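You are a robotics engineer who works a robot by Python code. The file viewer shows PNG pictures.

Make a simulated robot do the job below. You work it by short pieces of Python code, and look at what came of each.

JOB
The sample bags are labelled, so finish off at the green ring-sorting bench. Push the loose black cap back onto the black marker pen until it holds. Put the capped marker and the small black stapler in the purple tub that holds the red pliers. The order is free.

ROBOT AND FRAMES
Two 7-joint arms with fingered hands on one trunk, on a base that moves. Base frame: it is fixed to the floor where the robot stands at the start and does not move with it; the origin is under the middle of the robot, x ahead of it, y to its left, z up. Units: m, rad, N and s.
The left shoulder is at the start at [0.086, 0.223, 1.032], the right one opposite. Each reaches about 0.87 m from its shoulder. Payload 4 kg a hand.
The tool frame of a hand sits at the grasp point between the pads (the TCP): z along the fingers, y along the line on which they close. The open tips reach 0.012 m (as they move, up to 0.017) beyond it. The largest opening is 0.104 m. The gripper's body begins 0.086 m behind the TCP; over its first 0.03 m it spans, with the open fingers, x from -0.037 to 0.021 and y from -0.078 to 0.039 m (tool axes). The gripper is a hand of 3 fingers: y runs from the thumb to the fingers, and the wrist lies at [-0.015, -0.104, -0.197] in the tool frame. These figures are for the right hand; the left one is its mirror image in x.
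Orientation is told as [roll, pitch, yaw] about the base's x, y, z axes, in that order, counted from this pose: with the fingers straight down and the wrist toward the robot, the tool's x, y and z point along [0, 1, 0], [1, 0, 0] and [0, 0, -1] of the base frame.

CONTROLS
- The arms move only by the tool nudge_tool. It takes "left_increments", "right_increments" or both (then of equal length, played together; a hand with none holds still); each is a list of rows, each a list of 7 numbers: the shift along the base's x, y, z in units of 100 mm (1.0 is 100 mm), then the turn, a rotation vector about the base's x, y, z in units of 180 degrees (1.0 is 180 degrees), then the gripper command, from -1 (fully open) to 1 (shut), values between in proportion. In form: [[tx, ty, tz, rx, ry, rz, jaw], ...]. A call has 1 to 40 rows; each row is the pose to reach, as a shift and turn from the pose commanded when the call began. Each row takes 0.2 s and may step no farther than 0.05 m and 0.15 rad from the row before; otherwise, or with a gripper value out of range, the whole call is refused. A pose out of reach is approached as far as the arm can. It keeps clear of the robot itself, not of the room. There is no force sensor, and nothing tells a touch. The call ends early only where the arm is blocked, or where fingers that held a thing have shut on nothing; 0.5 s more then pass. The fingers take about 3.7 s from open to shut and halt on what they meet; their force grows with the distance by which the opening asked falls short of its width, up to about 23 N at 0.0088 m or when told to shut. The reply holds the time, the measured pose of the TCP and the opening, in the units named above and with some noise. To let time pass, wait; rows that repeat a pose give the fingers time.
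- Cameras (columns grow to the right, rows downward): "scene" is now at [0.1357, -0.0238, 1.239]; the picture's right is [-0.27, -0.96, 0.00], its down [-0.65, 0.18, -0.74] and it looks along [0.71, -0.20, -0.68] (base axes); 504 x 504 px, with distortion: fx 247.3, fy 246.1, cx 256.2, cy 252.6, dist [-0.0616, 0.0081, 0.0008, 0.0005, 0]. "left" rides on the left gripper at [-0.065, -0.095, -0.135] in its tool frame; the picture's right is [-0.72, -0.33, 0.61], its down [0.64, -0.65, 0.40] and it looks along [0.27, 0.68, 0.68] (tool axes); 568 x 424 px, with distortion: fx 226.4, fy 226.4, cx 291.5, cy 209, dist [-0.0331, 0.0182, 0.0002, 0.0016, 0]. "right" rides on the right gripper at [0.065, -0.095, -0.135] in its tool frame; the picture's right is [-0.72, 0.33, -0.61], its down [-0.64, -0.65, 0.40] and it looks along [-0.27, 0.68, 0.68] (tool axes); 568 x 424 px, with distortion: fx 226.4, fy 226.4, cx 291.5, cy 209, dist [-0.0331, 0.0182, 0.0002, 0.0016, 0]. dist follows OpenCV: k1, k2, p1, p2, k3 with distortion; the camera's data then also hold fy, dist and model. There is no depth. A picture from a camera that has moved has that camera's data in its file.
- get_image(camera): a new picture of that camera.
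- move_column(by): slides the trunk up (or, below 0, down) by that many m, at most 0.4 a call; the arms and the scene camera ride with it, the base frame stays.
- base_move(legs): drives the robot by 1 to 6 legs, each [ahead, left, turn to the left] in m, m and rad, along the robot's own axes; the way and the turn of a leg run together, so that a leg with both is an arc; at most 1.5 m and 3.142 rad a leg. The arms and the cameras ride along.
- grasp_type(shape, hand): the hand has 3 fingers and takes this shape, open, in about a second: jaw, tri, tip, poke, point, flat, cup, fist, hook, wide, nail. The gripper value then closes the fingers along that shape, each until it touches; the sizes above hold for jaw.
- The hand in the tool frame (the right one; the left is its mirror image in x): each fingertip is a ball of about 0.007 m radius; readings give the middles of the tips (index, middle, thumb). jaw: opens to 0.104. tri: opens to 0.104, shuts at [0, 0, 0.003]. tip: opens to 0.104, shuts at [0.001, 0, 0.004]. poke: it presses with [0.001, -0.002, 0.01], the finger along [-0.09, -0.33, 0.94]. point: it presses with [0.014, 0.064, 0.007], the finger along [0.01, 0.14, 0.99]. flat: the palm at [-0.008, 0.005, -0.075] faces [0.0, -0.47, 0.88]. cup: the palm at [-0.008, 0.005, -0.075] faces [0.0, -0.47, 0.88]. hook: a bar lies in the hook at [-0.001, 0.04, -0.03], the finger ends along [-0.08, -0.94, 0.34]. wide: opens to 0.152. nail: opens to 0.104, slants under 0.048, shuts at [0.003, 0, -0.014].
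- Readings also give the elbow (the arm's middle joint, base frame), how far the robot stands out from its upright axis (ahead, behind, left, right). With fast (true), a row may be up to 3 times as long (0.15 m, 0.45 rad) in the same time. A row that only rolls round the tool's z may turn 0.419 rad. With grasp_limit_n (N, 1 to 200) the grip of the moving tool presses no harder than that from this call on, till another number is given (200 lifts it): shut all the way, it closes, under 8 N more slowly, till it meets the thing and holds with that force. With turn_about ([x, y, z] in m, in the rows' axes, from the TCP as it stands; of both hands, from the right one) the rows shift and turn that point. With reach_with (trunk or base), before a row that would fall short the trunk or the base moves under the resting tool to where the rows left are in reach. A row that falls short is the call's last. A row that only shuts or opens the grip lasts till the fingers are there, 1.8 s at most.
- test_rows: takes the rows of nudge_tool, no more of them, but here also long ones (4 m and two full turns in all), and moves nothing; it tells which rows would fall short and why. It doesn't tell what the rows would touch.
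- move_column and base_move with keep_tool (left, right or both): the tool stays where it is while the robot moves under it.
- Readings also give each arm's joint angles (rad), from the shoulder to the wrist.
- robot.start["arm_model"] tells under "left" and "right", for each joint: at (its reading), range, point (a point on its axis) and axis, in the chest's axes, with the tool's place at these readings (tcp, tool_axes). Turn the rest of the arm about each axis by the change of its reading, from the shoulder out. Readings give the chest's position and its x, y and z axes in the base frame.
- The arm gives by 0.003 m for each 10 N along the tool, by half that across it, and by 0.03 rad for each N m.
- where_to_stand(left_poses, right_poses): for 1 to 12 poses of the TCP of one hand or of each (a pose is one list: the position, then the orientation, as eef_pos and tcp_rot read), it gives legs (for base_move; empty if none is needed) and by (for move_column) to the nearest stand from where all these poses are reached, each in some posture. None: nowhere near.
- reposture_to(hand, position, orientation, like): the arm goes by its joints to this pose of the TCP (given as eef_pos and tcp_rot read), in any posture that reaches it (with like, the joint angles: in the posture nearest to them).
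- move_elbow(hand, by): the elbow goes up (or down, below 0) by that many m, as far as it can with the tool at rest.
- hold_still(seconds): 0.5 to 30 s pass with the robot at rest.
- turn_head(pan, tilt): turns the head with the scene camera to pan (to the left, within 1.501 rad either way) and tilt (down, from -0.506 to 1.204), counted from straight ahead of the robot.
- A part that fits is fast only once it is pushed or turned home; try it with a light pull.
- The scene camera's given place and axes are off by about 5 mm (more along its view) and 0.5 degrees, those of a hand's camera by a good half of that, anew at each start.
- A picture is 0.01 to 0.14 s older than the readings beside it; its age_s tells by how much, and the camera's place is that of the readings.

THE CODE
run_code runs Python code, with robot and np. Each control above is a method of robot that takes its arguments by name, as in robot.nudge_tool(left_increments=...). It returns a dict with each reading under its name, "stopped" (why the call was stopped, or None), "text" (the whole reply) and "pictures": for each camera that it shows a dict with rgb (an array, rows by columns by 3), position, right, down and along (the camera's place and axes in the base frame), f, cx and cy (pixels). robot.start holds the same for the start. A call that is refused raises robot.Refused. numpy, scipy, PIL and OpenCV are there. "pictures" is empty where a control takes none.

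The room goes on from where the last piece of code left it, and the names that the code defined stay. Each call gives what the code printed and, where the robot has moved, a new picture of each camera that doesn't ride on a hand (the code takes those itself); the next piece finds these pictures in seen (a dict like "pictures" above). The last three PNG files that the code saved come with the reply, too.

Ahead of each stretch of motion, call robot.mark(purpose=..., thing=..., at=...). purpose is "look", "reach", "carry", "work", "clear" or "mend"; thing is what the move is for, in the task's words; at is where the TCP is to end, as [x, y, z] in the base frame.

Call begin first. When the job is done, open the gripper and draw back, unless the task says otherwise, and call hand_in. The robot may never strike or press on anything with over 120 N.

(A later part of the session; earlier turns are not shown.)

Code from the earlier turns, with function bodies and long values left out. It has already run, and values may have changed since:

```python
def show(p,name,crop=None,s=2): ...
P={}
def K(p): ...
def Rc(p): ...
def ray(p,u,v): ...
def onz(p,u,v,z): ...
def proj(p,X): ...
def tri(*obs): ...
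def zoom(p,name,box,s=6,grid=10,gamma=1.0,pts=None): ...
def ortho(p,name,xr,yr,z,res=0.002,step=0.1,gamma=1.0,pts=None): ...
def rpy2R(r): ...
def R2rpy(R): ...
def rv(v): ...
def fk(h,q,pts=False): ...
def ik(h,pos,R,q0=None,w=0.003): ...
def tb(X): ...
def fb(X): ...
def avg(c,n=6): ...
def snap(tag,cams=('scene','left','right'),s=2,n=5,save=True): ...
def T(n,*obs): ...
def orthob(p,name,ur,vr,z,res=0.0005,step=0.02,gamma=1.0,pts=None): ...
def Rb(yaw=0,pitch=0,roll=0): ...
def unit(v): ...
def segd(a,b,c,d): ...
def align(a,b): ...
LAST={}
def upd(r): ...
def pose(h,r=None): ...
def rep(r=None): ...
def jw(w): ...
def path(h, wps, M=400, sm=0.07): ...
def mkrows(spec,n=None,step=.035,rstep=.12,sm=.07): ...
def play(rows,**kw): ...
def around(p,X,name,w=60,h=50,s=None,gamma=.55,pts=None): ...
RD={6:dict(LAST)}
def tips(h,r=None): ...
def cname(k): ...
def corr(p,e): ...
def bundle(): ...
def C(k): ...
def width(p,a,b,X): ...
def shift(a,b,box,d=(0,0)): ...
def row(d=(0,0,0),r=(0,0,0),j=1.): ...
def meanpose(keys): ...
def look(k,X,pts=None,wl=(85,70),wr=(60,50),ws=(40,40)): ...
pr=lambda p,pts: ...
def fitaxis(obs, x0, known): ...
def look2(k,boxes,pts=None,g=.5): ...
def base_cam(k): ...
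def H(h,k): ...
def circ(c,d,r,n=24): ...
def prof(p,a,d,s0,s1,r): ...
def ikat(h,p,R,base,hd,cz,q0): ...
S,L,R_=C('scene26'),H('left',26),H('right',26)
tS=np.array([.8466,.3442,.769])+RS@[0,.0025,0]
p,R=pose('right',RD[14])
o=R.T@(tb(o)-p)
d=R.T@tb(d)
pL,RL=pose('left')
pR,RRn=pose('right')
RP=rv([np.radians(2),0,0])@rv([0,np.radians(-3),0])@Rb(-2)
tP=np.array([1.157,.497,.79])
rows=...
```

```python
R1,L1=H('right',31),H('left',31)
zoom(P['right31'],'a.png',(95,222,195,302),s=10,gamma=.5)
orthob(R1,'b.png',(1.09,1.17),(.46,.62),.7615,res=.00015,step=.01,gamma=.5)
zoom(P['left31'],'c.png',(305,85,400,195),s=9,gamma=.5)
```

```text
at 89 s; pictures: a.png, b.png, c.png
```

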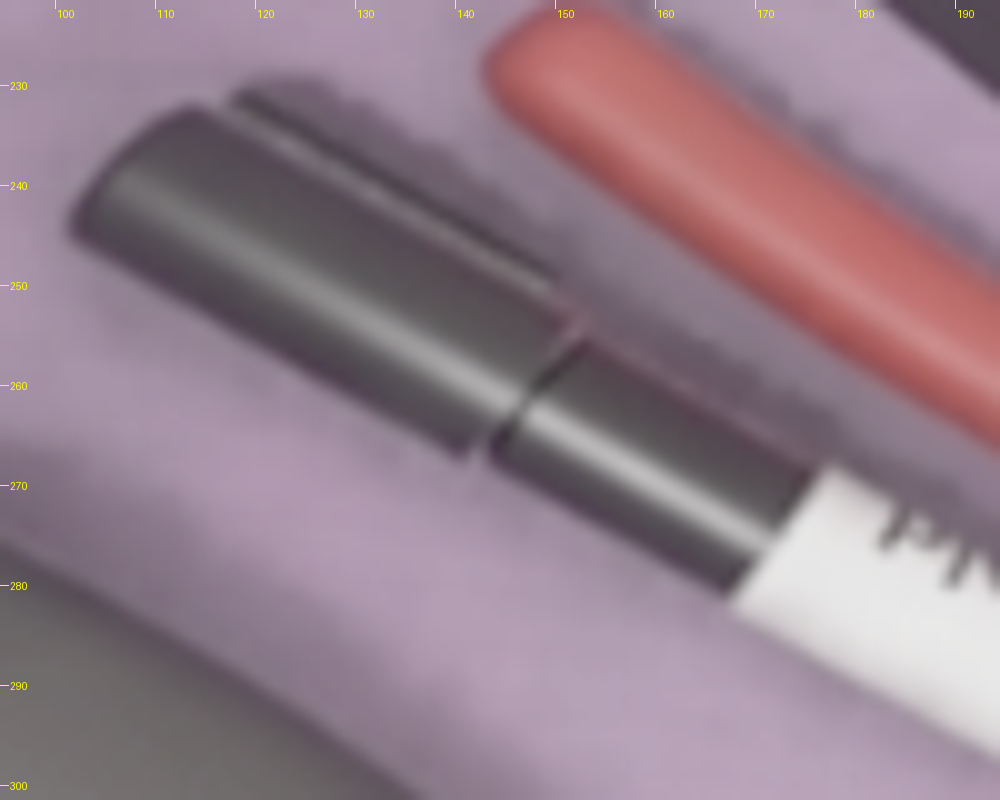

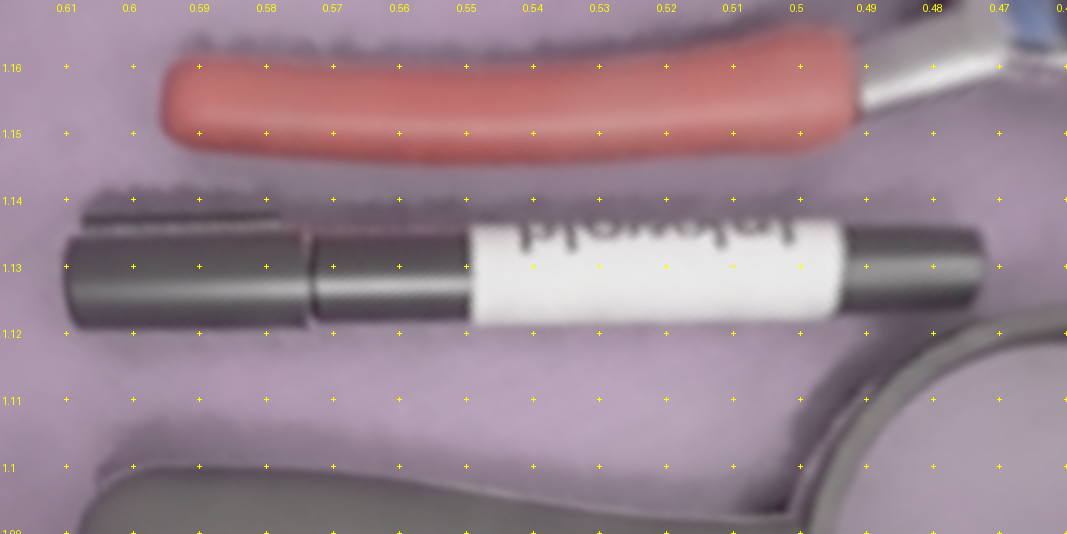

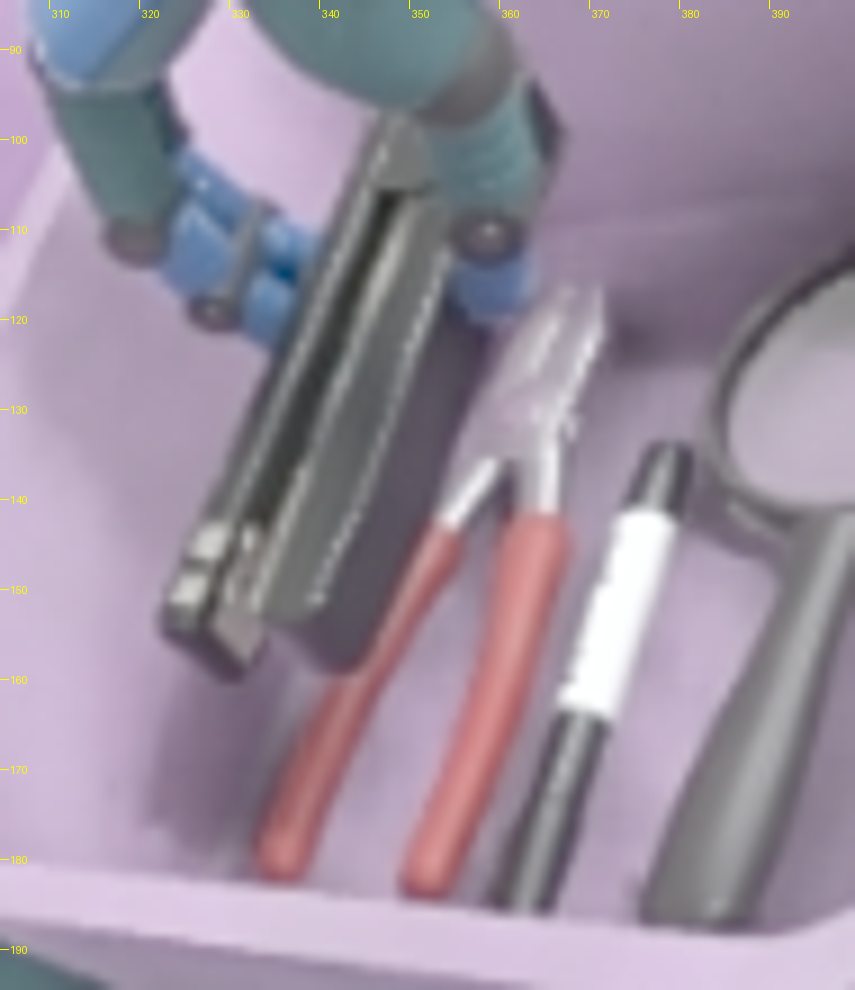

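```python
a1=T('anvil1',(R1,214.3,176.3),(L1,325.3,150));a2=T('anvil2',(R1,226.3,185.7),(L1,327.6,144.7))
p,R=pose('right');print('in tool now',R.T@(a1-p))
p0,R0_=pose('right',RD[29]);print('at grasp',R0_.T@(np.array([.9235,.3673,.7818])-p0))
o,d=ray(L1,319.5,111);o=R.T@(tb(o)-p);d=R.T@tb(d);print('knuckle',o+d*(.014-o[0])/d[0])
T('near handle end',(R1,148,228),(L1,352,182),(L,359,225),(R_,226.3,173.5))
T('far handle end',(L1,336,180),(H('left',30),275,265.5),(R_,236.5,168))
for uv in [(290,150),(305,120)]: print('far rim inner',tb(onz(L1,*uv,.876)))
print([tb(onz(R1,*uv,.876)) for uv in [(250,112),(305,168),(411,350)]])
```

```text
anvil1 [1.1749 0.5715 0.8492] [array([-0.2,  0.3]), array([-0.1, -0. ])]
anvil2 [1.1736 0.5603 0.8502] [array([-0.3,  0.4]), array([-0.2, -0.1])]
in tool now [0.0759 0.0152 0.0052]
at grasp [ 0.0753  0.0181 -0.0116]
knuckle [ 0.014   0.0362 -0.033 ]
near handle end [1.1527 0.5915 0.762 ] [array([0.6, 0.5]), array([-0.1,  0. ]), array([-0.6, -0.7]), array([-0.8, -0.1])]
far handle end [1.193  0.5892 0.7643] [array([-0.5, -0.1]), array([1.5, 0.7]), array([-0.1, -0.5])]
far rim inner [1.2399 0.5854 0.876 ]
far rim inner [1.2345 0.5124 0.876 ]
[array([1.2341, 0.5832, 0.876 ]), array([1.225 , 0.5168, 0.876 ]), array([1.1304, 0.3755, 0.876 ])]
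at 89 s; pictures: none, as the robot has not moved
```

```python
p,R=pose('right');RP=rv([np.radians(9),0,0])@R;tP=np.array([1.163,.502,.7875])
robot.mark(purpose='carry',thing='small black stapler into the purple tub with the red pliers',at=list(fb(tP)))
play(mkrows({'right':([(.65,tP+[0,0,.022],RP),(1,tP,RP)],None)},n=9))
look2(32,[('right',[1.15,.52,.78],150,110),('left',[1.15,.52,.79],60,60),('scene',[1.13,.52,.8],55,45)],None,g=.55)
```

```text
t 90.9 stopped None chest [0.4833 0.7556 1.1918]
left [1.0194 0.7799 0.9984] [ -0.2  -0.1 -37.9] w 0.0502 [[0.0002, 0.0317, -0.0115], [0.0094, -0.004, -0.0469], [0.0004, -0.0333, -0.0132]] 
   q [0.627, 0.908, -0.412, 2.208, 0.922, -1.522, 0.576] elbow [0.8428 1.1278 1.0562]
right [1.1617 0.5046 0.7906] [11.1 -2.5 -2.2] w 0.0305 [[0.0051, 0.0227, 0.0042], [-0.011, 0.0211, 0.0038], [-0.0012, -0.0258, 0.0023]] 
   q [0.819, 0.414, -0.7, 1.061, 0.733, -0.817, 0.431] elbow [0.733  0.3805 1.0117]
at 91 s; pictures: scene, a.png, b.png, c.png
```

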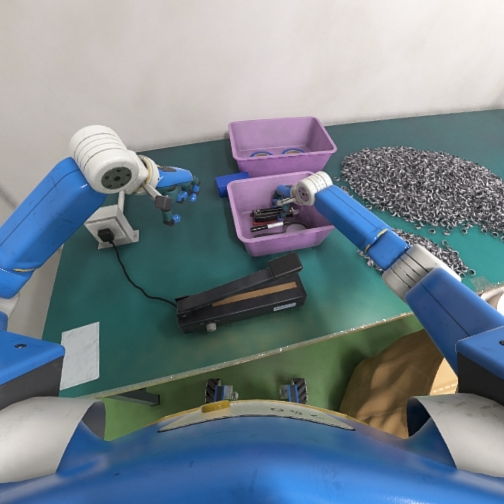

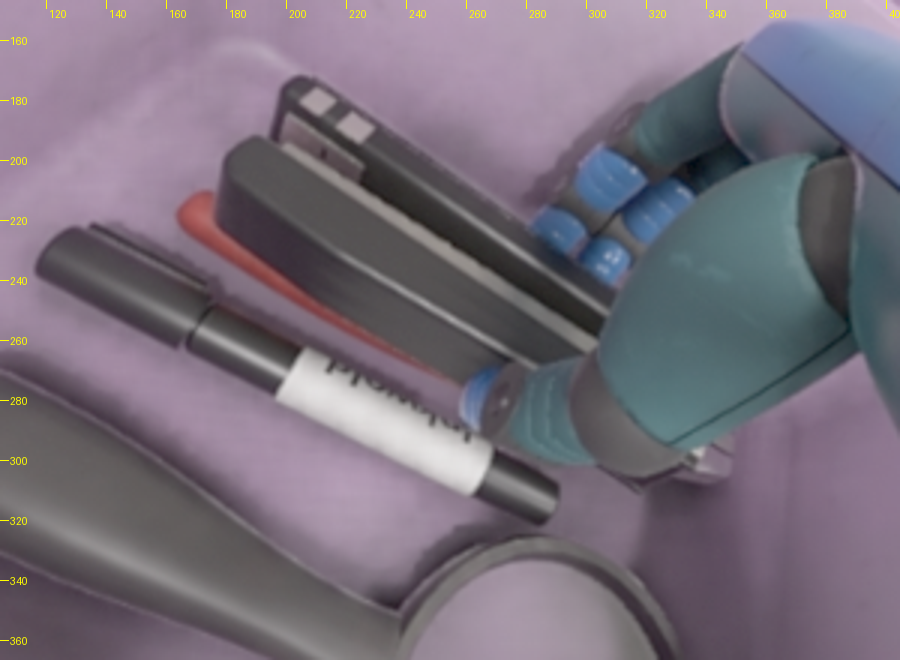

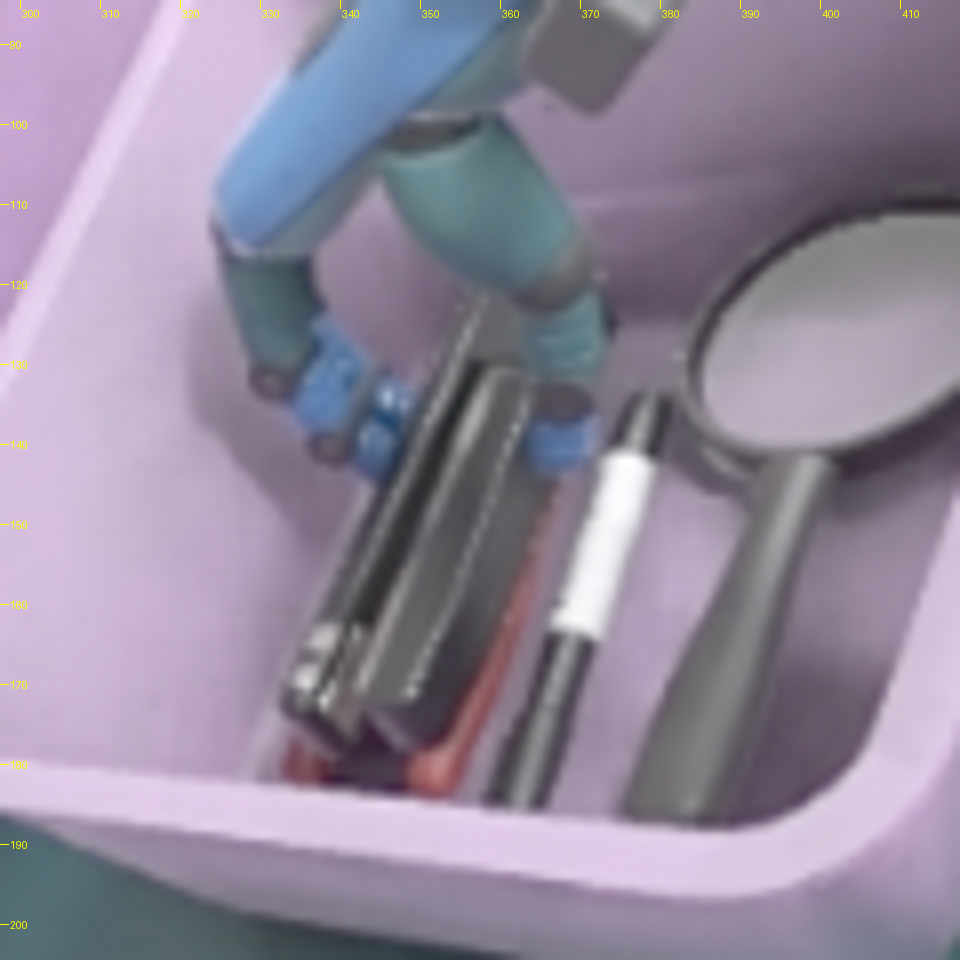

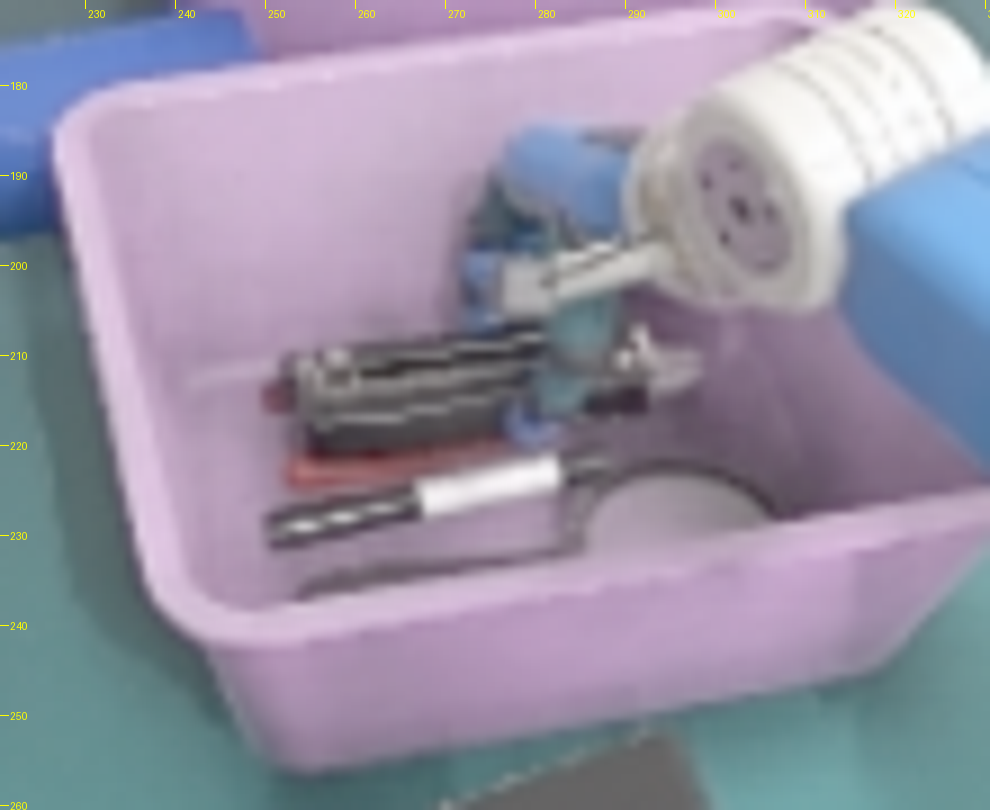

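```python
T('anvil1',(H('right',32),210.5,180),(H('left',32),336,169))
robot.mark(purpose='clear',thing='small black stapler',at=list(fb([.93,.42,1.03])))
play({'right_increments':[row((0,0,-.002)),row((0,0,-.002),j=jw(.05)),row((0,0,-.002),j=jw(.05))]})
look2(33,[('right',[1.15,.52,.78],150,110),('left',[1.15,.52,.79],60,60)],None,g=.55)
```

```text
anvil1 [1.1785 0.5801 0.7956] [array([-0.4,  0.5]), array([-0.2, -0.1])]
t 92.4 stopped None chest [0.4838 0.7554 1.1918]
left [1.0199 0.7795 0.9985] [ -0.2  -0.1 -37.9] w 0.0502 [[0.0002, 0.0317, -0.0115], [0.0094, -0.004, -0.0469], [0.0004, -0.0333, -0.0132]] 
   q [0.627, 0.908, -0.412, 2.208, 0.922, -1.522, 0.576] elbow [0.8428 1.1278 1.0562]
right [1.1616 0.5025 0.7847] [11.1 -2.5 -2.2] w 0.0511 [[0.0058, 0.0322, 0.0042], [-0.011, 0.0318, 0.0042], [0.0, -0.0324, 0.0026]] 
   q [0.815, 0.41, -0.702, 1.051, 0.733, -0.808, 0.426] elbow [0.7319 0.3872 1.0089]
at 92 s; pictures: scene, a.png, b.png
```

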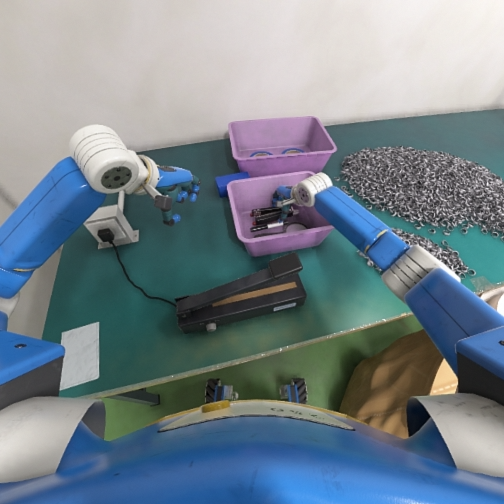

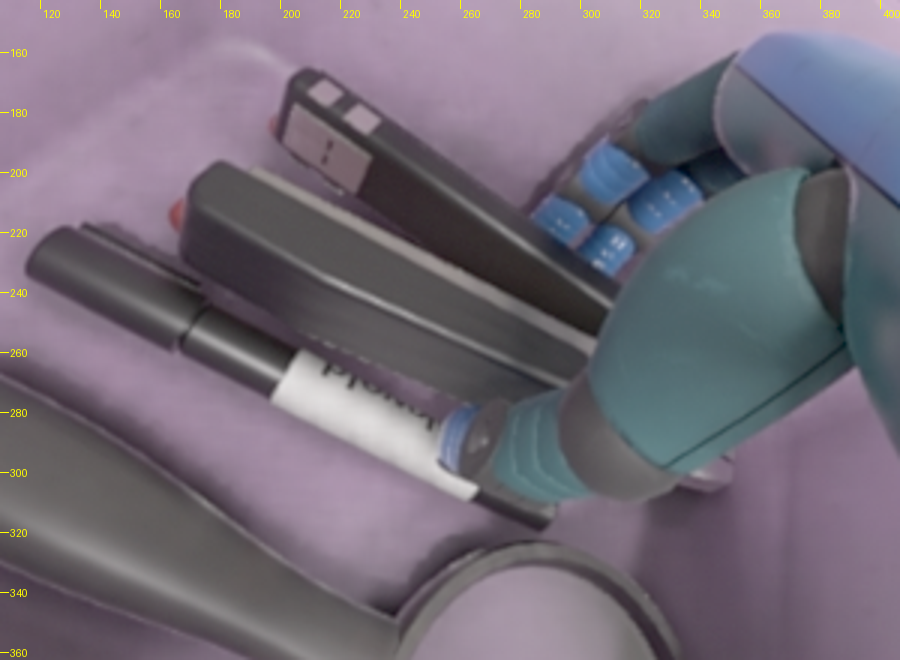

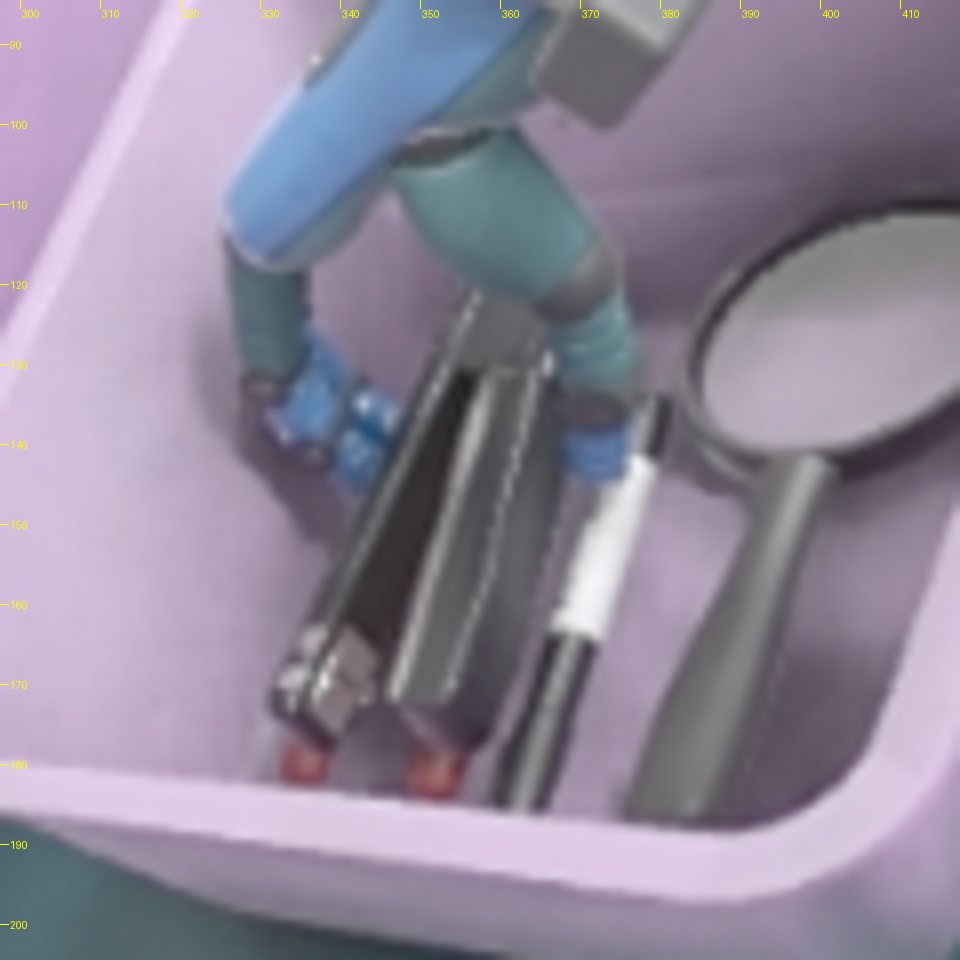

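```python
p,R=pose('right')
rows=mkrows({'right':([(.22,p+[0,0,.05],R),(.55,p+[-.025,-.005,.17],Rb(2)),(1,[.96,.44,1.01],Rb(8))],None)},n=16,sm=.05)
for a in rows['right_increments'][7:]: a[6]=-1.
rows['left_increments']=[row(j=-1)]*16
play(rows)
snap(34);RD[34]=dict(LAST)
around(H('left',34),[1.13,.52,.79],'left.png',110,100,gamma=.7)
```

```text
t 96.2 stopped None chest [0.4839 0.7546 1.1931]
left [1.0194 0.7789 0.9985] [ -0.2   0.  -37.9] w 0.0948 [[-0.0001, 0.0558, 0.0031], [0.0094, -0.004, -0.0469], [-0.0002, -0.0596, 0.0023]] 
   q [0.627, 0.906, -0.412, 2.206, 0.922, -1.522, 0.574] elbow [0.8428 1.1278 1.0562]
right [0.9596 0.4407 1.0113] [ 0.2 -0.3  7.5] w 0.0965 [[0.0061, 0.0595, 0.003], [-0.0104, 0.0588, 0.0039], [-0.0001, -0.0593, 0.0023]] 
   q [0.654, 1.018, -0.407, 2.121, 1.014, -1.433, 0.543] elbow [0.6143 0.2391 1.0839]
at 99 s; pictures: scene, scene.png, right.png, left.png
```

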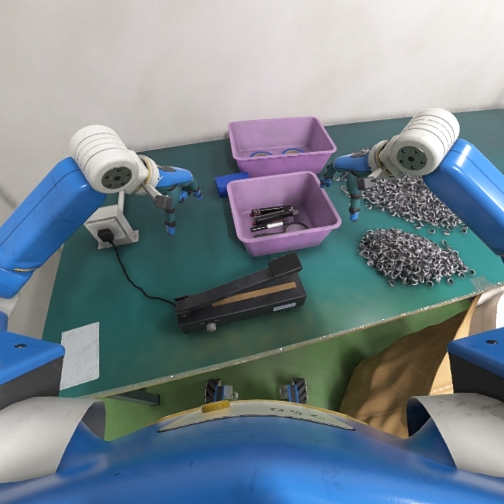

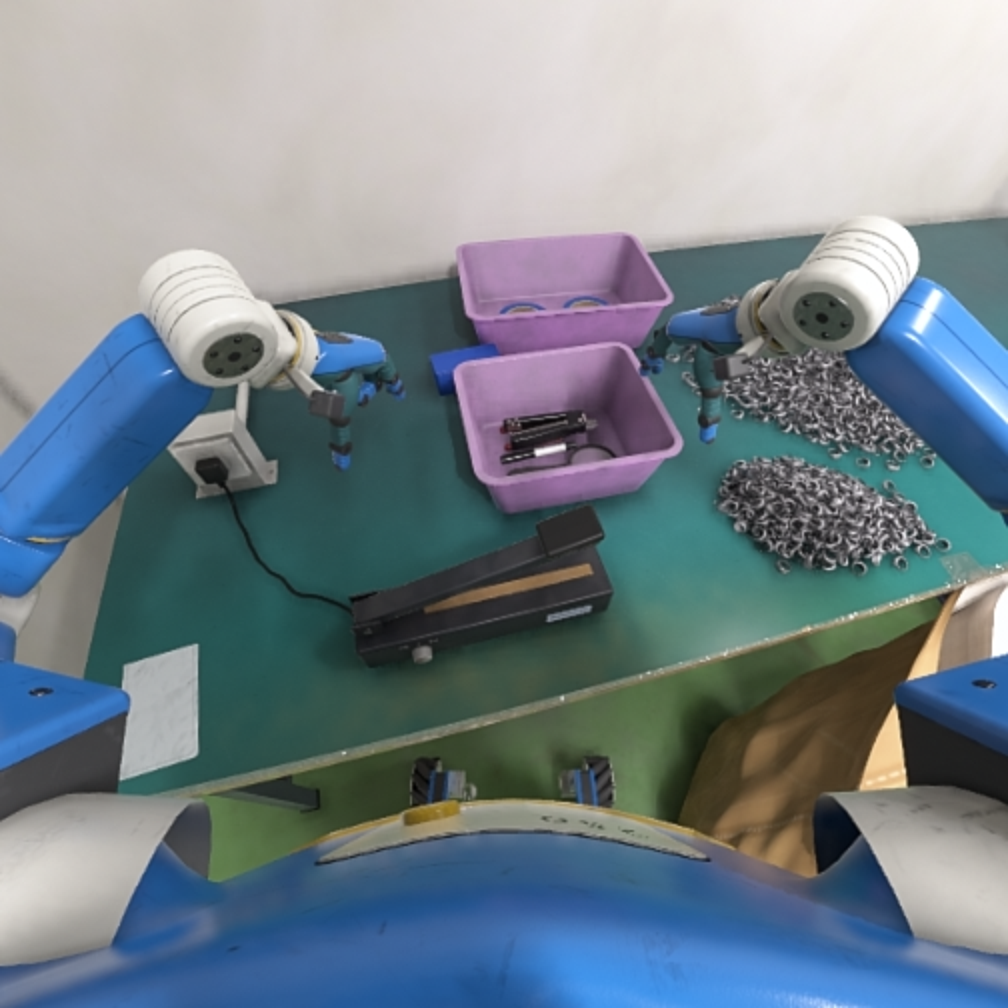

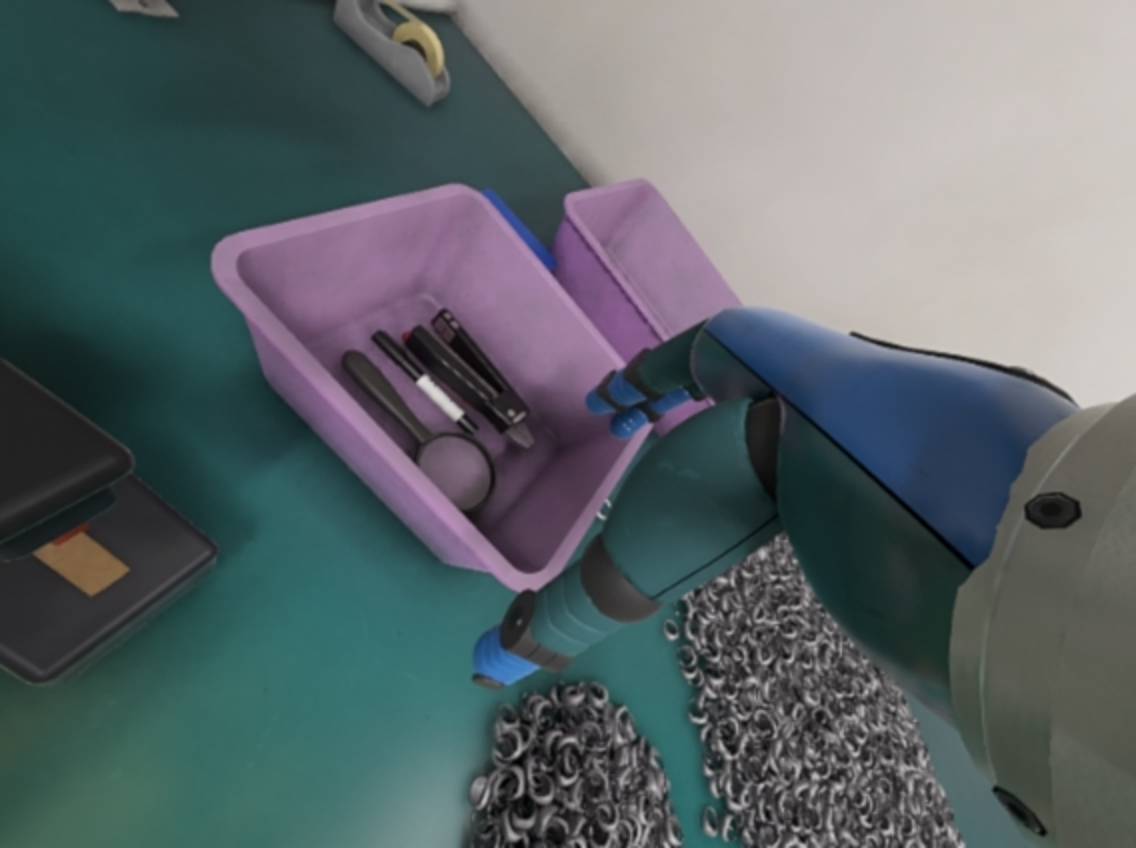

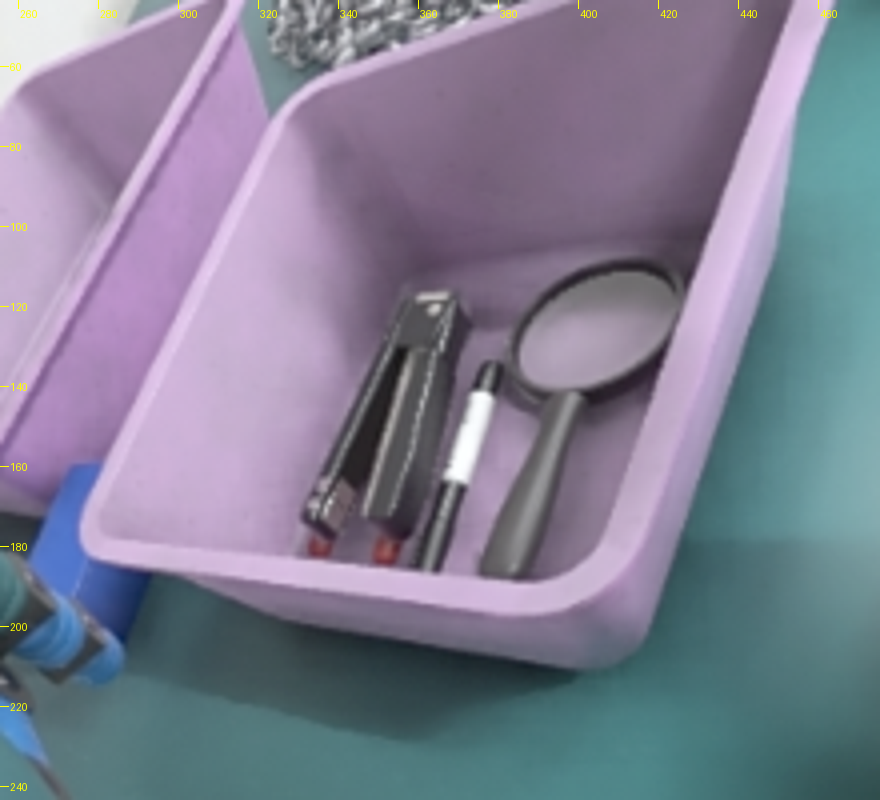

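Request:
hand_in()

```text
Handed in.
```

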